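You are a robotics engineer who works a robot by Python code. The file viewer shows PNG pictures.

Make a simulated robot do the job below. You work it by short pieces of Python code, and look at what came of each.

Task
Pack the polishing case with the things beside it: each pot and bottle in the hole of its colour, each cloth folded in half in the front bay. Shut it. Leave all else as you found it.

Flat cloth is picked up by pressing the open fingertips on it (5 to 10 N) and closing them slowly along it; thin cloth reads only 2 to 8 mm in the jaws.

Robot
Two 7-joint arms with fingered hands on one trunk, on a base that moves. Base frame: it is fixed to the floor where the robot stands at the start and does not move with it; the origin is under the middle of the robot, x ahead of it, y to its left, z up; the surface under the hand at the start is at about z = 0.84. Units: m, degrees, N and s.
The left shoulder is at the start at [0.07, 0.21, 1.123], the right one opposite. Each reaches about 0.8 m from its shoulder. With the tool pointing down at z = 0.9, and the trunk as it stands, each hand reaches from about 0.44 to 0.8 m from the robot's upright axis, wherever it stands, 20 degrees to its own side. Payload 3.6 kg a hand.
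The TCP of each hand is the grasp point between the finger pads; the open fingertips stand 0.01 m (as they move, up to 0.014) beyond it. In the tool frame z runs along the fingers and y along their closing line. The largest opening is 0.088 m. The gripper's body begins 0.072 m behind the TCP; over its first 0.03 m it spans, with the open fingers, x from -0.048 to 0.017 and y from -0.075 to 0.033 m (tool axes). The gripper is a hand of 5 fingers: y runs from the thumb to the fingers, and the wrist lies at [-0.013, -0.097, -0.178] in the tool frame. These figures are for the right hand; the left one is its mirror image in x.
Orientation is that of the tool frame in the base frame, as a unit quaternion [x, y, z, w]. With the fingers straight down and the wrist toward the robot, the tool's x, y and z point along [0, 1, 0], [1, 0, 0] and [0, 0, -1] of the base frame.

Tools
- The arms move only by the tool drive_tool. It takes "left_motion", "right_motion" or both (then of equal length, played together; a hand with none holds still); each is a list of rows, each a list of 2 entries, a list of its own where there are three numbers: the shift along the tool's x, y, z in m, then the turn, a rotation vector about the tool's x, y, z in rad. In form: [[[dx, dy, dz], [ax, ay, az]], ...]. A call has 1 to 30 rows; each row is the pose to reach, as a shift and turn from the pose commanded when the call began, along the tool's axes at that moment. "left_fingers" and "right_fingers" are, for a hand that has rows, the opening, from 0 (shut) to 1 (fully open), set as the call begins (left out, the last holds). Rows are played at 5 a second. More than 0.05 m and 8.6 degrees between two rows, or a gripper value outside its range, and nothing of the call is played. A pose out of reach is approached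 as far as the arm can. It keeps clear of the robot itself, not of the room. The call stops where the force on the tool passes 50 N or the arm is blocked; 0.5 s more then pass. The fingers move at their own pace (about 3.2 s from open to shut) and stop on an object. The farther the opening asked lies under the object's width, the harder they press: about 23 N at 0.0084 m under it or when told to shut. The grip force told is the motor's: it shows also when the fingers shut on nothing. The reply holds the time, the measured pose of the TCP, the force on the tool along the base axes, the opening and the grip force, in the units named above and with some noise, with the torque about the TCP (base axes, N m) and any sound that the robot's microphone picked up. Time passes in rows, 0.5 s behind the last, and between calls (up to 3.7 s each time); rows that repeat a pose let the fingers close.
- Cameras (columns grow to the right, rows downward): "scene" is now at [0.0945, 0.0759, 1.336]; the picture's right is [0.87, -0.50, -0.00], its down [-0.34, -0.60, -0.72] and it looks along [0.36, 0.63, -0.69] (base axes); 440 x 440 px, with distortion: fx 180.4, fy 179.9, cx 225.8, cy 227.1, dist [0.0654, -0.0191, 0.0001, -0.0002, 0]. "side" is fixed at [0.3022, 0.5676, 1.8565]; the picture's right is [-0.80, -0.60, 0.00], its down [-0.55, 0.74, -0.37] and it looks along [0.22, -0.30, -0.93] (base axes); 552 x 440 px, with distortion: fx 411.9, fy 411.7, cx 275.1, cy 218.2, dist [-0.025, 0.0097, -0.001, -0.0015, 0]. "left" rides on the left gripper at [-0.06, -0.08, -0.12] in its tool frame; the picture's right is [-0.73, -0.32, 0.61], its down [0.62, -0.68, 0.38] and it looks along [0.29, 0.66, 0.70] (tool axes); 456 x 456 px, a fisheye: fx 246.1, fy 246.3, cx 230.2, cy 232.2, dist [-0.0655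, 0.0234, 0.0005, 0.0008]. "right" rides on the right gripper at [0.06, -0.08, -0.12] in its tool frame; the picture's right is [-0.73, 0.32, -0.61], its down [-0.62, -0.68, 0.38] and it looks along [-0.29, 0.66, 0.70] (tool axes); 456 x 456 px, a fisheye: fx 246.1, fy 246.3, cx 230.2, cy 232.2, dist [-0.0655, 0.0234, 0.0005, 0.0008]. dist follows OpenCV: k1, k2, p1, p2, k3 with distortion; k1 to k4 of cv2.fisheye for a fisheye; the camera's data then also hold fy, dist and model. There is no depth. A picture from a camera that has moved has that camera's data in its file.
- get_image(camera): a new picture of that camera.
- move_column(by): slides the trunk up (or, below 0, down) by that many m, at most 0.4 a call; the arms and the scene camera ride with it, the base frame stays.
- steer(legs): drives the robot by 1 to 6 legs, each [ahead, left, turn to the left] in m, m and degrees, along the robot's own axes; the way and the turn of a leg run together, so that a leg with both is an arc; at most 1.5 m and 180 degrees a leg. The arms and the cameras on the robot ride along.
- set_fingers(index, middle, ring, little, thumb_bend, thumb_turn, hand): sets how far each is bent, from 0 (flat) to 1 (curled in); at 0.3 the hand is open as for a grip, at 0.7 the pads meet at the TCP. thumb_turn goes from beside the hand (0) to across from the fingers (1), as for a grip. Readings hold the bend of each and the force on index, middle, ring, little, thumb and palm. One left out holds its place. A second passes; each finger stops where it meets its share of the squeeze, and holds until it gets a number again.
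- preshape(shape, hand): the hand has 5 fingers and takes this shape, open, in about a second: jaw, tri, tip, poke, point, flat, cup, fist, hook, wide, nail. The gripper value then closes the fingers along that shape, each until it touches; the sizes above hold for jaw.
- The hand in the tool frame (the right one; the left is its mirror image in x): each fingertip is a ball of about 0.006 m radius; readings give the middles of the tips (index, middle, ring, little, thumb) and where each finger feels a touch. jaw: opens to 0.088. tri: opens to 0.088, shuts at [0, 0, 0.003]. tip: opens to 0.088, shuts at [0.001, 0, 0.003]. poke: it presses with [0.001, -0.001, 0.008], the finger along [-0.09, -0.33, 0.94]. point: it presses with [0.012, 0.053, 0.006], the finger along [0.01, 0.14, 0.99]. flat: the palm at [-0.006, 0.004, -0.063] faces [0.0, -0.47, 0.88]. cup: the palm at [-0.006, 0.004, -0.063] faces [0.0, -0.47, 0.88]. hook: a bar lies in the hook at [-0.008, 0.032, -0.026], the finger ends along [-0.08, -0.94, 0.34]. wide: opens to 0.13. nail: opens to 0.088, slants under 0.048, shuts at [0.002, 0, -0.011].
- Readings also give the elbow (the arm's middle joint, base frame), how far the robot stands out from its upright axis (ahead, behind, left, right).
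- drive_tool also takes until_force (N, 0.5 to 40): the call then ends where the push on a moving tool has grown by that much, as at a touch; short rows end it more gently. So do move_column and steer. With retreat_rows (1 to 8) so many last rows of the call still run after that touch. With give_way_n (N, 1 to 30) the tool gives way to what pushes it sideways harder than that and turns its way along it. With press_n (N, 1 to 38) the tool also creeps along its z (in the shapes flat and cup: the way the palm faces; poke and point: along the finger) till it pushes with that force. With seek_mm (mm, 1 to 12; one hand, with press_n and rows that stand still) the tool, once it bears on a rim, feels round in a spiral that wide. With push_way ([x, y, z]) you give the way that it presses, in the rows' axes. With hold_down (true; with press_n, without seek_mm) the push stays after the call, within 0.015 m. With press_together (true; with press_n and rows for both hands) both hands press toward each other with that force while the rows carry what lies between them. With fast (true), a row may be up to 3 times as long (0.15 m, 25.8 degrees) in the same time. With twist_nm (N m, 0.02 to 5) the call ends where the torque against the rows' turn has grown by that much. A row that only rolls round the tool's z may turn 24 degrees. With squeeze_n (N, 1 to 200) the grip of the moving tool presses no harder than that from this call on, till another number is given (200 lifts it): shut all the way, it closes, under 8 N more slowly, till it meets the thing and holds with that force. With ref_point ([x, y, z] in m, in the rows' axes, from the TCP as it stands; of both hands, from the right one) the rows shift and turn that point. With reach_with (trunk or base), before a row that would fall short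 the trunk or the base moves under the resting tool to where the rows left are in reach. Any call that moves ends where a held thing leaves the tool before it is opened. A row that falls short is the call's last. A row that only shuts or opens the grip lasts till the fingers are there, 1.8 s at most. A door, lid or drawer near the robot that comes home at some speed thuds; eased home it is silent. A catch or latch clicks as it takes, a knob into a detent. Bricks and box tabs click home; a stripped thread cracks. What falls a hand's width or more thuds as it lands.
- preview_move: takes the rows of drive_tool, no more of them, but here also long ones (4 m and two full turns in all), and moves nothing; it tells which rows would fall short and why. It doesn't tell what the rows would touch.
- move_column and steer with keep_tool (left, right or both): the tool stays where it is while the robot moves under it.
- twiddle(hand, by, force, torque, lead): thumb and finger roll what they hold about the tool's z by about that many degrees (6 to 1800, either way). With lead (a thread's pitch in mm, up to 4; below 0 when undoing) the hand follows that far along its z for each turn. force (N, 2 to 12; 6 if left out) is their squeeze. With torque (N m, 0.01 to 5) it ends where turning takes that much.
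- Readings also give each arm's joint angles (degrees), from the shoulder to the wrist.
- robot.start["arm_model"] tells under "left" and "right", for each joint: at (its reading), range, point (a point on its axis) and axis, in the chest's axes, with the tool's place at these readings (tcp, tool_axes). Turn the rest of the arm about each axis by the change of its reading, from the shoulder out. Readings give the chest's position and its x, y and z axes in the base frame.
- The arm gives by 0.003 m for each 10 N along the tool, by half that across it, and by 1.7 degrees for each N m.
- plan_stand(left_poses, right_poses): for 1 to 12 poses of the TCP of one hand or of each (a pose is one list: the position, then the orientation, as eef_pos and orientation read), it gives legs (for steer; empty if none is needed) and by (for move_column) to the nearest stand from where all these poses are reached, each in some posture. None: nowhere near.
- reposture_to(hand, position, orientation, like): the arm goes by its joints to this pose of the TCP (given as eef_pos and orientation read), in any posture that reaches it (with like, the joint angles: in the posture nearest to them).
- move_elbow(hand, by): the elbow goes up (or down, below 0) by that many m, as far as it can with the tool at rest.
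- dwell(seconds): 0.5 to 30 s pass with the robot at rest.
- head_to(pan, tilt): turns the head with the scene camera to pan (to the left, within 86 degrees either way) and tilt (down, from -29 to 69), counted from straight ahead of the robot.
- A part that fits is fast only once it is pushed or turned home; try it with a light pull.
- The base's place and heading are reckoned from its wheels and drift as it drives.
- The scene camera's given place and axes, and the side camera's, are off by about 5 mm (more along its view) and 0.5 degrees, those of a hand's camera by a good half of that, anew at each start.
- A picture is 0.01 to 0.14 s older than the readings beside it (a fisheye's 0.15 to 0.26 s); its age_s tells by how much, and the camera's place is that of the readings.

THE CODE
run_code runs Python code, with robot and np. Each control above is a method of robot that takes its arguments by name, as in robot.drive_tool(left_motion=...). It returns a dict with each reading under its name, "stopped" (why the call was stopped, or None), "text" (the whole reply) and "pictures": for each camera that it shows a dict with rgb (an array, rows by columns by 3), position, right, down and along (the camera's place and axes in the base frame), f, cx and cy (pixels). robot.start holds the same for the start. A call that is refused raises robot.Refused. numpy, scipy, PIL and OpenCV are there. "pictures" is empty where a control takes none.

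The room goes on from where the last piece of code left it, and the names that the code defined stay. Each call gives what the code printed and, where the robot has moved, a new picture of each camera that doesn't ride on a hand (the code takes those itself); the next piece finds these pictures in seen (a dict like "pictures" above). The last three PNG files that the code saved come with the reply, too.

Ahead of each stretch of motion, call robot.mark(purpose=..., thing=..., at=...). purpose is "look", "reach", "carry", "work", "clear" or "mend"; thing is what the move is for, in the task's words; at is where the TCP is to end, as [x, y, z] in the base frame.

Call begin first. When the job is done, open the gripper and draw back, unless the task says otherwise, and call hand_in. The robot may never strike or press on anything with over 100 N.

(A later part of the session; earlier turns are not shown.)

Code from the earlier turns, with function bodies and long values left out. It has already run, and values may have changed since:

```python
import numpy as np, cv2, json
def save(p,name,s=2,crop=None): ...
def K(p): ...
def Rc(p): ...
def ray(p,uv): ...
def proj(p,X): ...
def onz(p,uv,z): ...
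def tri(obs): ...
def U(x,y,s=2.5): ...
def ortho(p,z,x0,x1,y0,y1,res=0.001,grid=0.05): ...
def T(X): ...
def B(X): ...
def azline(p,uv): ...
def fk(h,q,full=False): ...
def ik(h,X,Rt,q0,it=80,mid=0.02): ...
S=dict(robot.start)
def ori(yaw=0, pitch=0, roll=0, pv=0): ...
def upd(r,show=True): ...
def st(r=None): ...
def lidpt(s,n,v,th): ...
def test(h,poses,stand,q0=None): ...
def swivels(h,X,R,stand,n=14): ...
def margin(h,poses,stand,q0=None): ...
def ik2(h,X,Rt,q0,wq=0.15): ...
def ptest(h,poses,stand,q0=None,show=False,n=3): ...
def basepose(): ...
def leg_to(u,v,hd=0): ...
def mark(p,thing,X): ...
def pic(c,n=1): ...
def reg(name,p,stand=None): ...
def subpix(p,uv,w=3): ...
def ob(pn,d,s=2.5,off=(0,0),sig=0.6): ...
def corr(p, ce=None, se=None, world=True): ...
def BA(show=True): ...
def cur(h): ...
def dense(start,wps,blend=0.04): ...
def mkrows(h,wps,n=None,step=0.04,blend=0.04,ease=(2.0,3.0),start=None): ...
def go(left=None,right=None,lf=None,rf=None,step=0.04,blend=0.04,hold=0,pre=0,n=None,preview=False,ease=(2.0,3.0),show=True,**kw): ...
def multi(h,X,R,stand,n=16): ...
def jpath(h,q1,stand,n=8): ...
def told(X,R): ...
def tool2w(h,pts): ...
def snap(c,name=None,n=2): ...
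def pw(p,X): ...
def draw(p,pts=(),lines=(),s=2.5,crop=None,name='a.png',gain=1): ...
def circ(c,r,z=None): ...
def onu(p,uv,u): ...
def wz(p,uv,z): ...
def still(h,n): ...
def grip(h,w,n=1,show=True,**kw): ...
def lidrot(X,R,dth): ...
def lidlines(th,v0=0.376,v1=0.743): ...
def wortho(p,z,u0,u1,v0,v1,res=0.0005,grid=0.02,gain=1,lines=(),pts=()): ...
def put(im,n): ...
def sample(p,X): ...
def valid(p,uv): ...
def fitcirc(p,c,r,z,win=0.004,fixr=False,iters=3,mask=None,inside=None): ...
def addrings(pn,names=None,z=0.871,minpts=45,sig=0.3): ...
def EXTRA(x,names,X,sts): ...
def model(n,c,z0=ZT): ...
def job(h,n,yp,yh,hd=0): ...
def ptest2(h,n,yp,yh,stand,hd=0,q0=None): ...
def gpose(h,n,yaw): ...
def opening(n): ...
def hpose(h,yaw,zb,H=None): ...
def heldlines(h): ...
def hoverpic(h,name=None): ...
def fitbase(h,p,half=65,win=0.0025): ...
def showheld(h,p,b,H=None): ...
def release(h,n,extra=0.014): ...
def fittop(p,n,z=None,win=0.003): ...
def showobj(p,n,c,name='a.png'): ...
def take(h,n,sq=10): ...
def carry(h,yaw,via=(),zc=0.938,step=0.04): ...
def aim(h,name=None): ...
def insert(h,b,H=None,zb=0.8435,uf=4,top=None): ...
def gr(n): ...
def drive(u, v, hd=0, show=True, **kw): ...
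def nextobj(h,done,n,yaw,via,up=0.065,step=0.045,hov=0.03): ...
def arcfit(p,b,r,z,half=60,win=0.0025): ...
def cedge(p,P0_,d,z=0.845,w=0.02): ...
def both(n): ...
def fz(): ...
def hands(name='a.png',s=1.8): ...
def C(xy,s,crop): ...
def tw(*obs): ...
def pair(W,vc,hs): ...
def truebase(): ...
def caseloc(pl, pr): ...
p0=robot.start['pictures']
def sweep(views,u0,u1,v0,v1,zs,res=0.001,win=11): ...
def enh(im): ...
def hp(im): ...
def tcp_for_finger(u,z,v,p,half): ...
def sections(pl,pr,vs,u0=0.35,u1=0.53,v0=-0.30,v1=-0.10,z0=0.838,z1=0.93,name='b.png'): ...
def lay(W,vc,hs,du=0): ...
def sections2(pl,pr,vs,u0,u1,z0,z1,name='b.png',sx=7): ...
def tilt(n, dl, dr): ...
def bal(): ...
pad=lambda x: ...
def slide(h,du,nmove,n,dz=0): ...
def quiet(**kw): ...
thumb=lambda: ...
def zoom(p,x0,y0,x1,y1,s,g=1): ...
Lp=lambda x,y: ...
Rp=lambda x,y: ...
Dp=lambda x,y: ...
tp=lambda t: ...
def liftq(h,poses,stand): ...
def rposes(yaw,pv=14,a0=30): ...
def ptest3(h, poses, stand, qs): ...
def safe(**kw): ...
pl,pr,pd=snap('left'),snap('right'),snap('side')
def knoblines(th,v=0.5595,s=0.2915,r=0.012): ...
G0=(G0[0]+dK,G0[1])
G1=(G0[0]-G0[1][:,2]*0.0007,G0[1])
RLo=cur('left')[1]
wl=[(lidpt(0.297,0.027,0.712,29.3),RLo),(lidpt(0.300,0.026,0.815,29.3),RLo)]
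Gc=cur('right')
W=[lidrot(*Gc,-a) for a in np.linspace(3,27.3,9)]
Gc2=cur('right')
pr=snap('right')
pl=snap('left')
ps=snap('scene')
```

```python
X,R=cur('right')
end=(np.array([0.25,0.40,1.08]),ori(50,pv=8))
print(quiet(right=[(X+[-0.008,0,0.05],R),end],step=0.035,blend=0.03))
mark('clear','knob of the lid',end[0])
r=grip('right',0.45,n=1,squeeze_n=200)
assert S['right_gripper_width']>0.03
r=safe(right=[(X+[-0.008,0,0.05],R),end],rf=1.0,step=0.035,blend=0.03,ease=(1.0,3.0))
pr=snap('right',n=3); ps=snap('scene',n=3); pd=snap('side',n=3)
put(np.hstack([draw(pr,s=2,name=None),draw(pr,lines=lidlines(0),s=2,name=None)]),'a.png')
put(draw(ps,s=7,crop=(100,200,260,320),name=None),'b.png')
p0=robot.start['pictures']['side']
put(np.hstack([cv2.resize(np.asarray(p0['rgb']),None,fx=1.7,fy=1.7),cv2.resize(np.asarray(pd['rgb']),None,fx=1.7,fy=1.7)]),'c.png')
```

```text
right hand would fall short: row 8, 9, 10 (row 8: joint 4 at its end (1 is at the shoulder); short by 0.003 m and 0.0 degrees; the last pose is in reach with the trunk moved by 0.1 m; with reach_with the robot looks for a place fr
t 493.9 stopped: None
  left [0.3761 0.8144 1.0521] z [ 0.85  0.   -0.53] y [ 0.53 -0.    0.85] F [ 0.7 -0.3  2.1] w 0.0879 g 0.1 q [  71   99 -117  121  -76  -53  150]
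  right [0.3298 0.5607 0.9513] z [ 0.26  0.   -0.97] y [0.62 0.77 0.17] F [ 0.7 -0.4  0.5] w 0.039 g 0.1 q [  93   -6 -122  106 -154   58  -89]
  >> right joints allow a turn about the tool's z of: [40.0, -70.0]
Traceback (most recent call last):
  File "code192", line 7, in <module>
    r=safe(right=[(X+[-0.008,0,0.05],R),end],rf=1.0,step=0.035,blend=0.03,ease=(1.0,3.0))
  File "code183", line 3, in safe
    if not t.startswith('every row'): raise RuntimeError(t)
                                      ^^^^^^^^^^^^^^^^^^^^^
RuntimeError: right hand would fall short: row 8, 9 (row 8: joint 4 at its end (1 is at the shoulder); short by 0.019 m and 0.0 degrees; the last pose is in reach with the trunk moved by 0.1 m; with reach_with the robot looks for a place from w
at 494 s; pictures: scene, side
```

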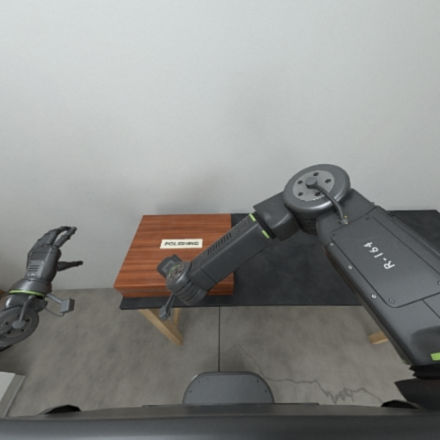

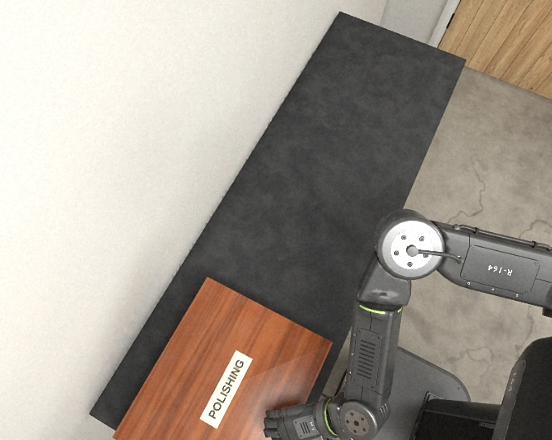

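```python
X,R=cur('right')
for E in ([0.27,0.47,1.10],[0.29,0.46,1.10],[0.30,0.48,1.10]):
    end=(np.array(E),ori(50,pv=4)); wr=[(X+[-0.008,0,0.05],R),end]
    t=quiet(right=wr,step=0.035,blend=0.03,ease=(1.0,3.0)); print(E,t)
    if t.startswith('every row'): break
mark('clear','knob of the lid',end[0])
r=safe(right=wr,rf=1.0,step=0.035,blend=0.03,ease=(1.0,3.0))
pr=snap('right',n=3); ps=snap('scene',n=3); pd=snap('side',n=3)
put(np.hstack([draw(pr,s=2,name=None),draw(pr,lines=lidlines(0),s=2,name=None)]),'a.png')
put(draw(ps,s=7,crop=(100,200,260,320),name=None),'b.png')
p0=robot.start['pictures']['side']
put(np.hstack([cv2.resize(np.asarray(p0['rgb']),None,fx=1.7,fy=1.7),cv2.resize(np.asarray(pd['rgb']),None,fx=1.7,fy=1.7)]),'c.png')
```

```text
[0.27, 0.47, 1.1] every row is in reach
t 496.1 stopped: None
  left [0.3762 0.8145 1.052 ] z [ 0.85  0.   -0.53] y [ 0.53 -0.    0.85] F [ 0.9 -0.2  2. ] w 0.0879 g 0.1 q [  71   99 -117  121  -76  -53  150]
  right [0.2699 0.4706 1.1002] z [ 0.07 -0.   -1.  ] y [0.64 0.77 0.04] F [ 0.9 -0.   0.2] w 0.0828 g 0.0 q [ 107   18 -102  134 -124   63 -102]
  >> right joints allow a turn about the tool's z of: [80.0, -40.0]
at 496 s; pictures: scene, side, a.png, b.png, c.png
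```

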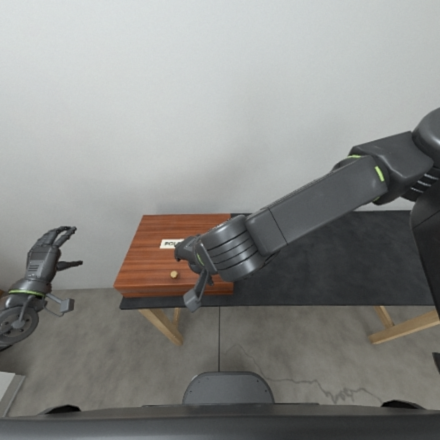

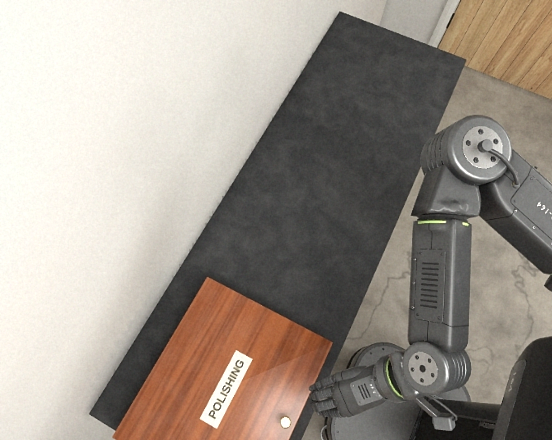

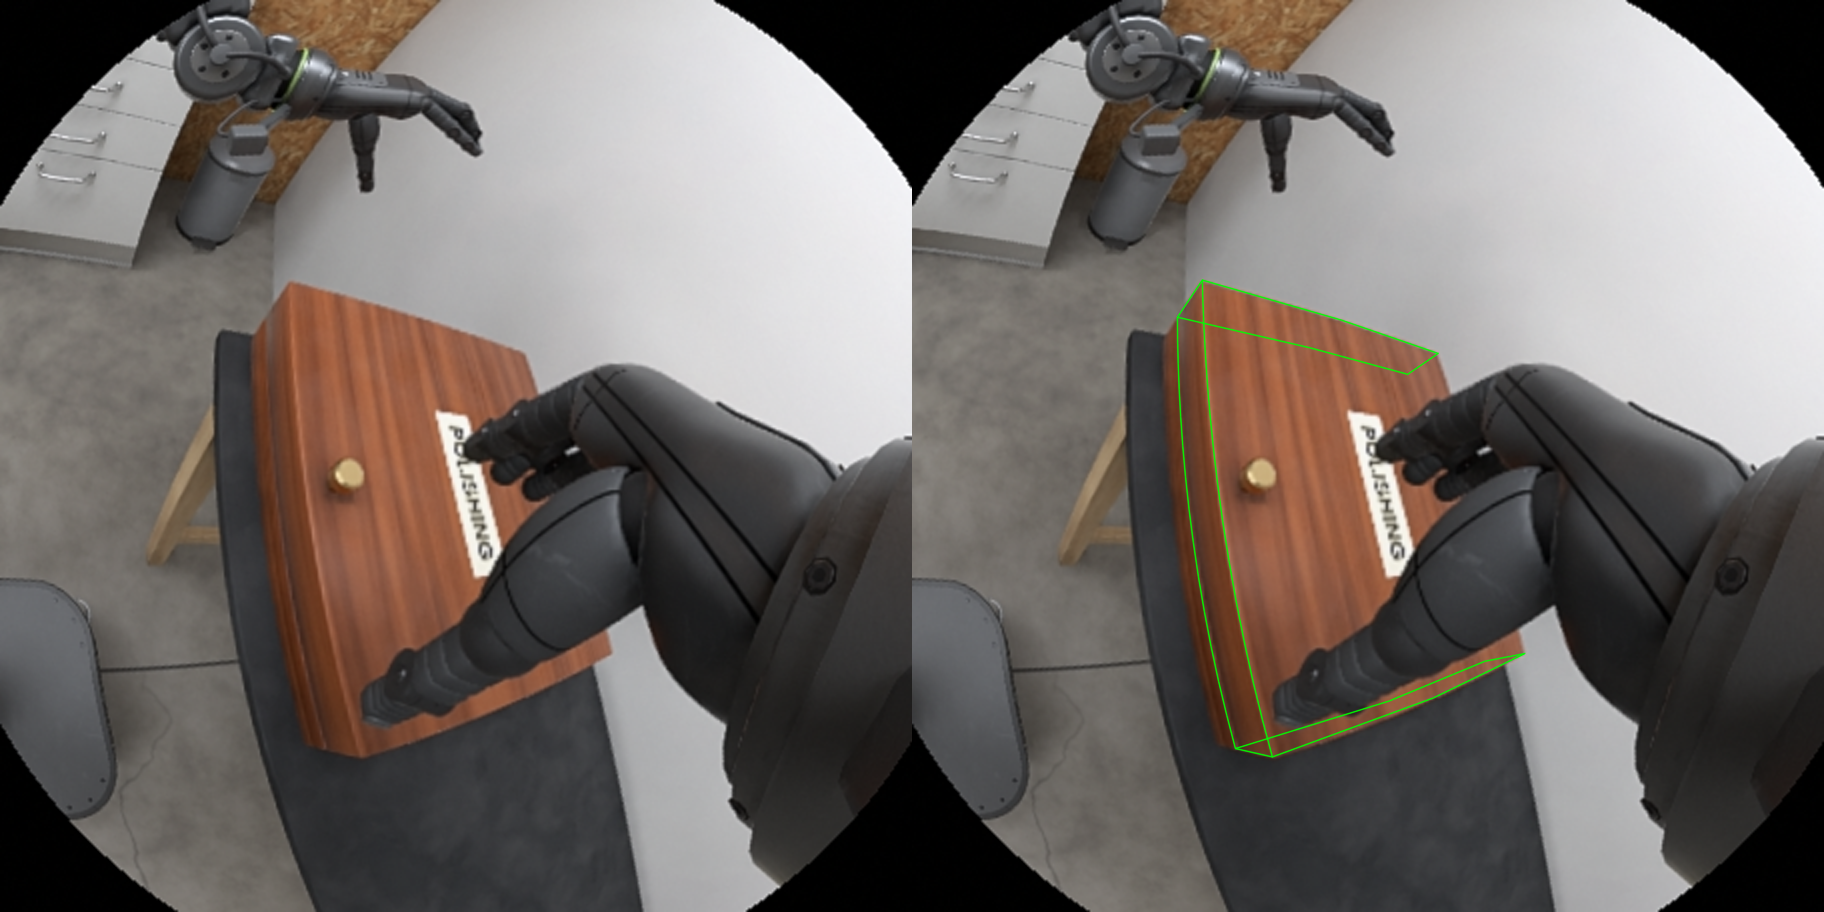

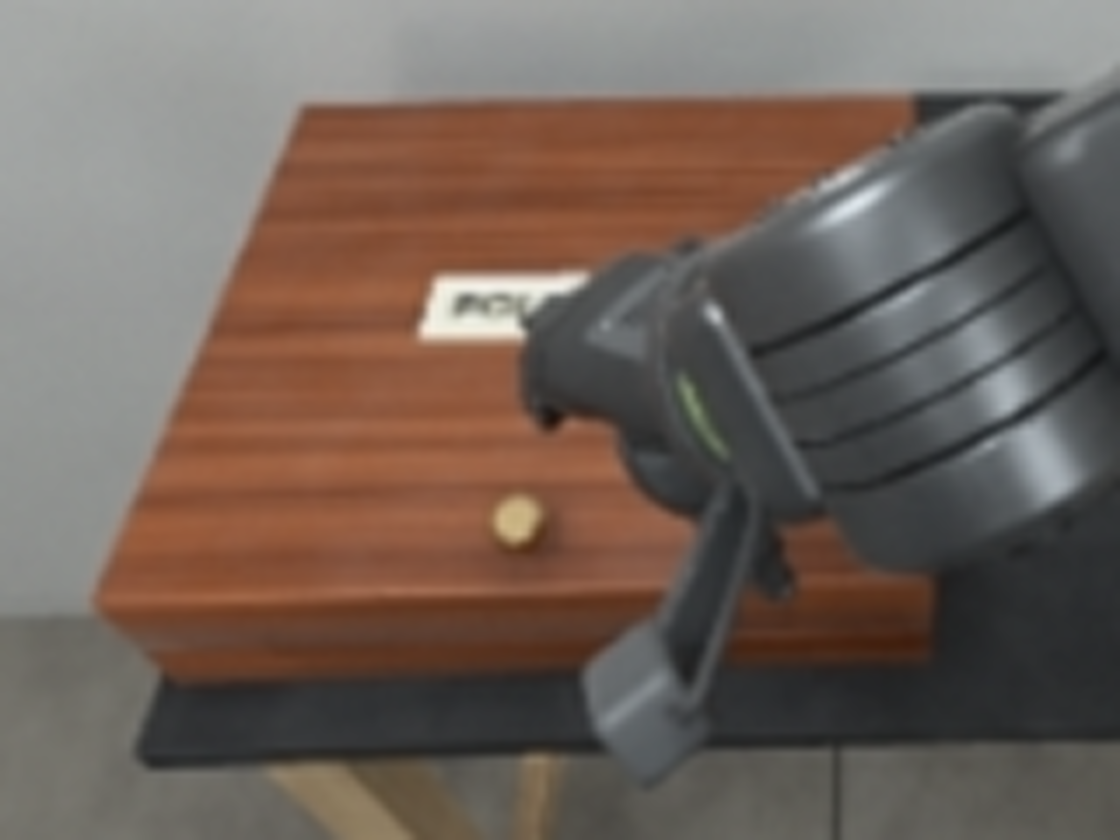

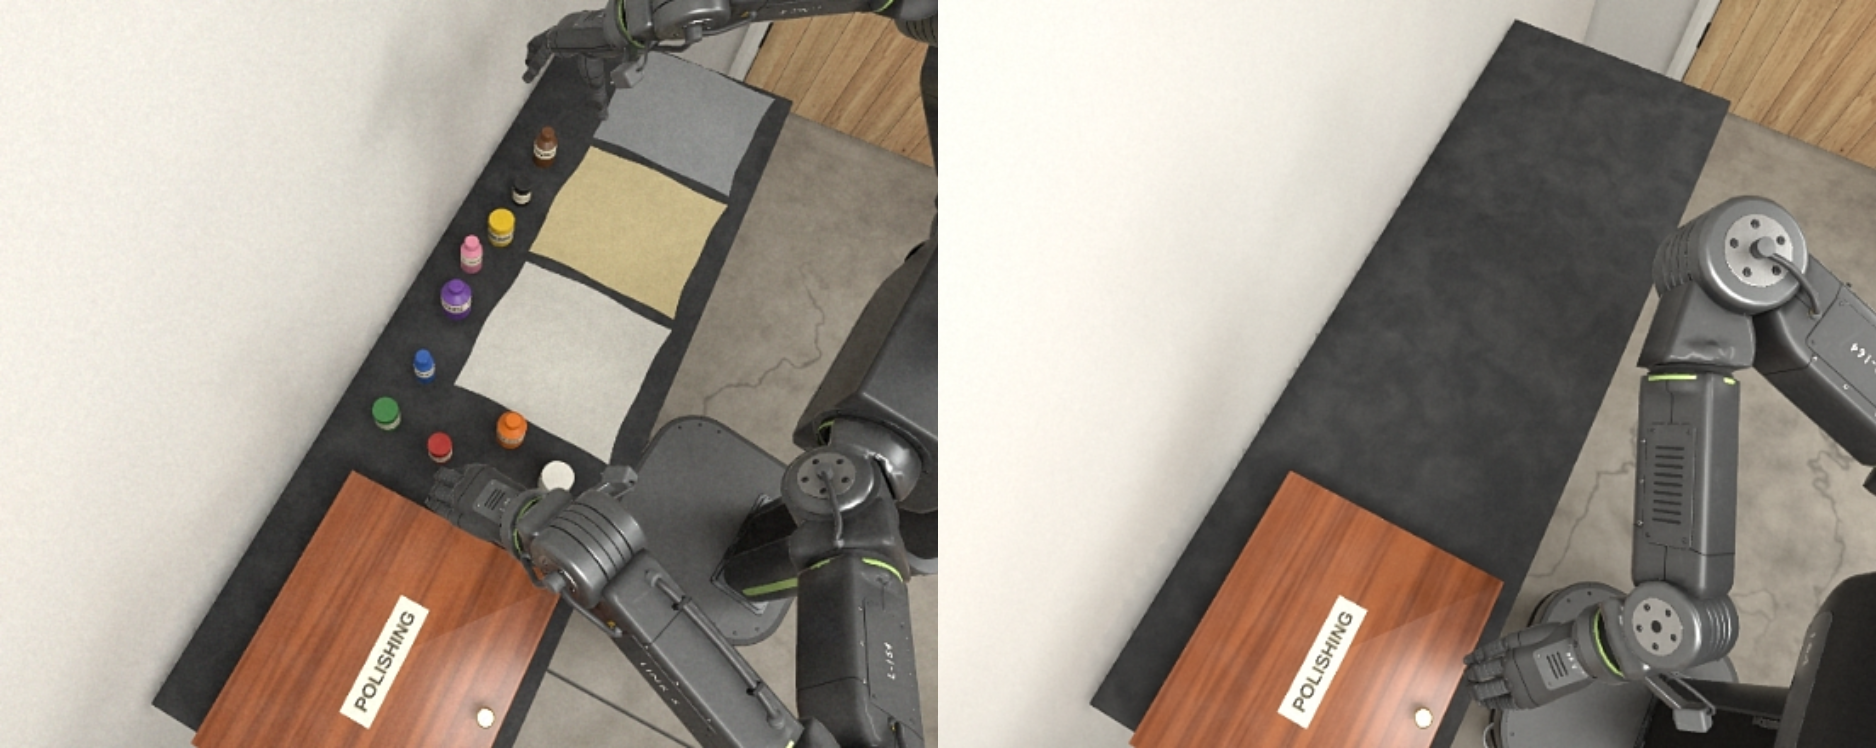

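Request:
hand_in()

```text
Handed in.
```

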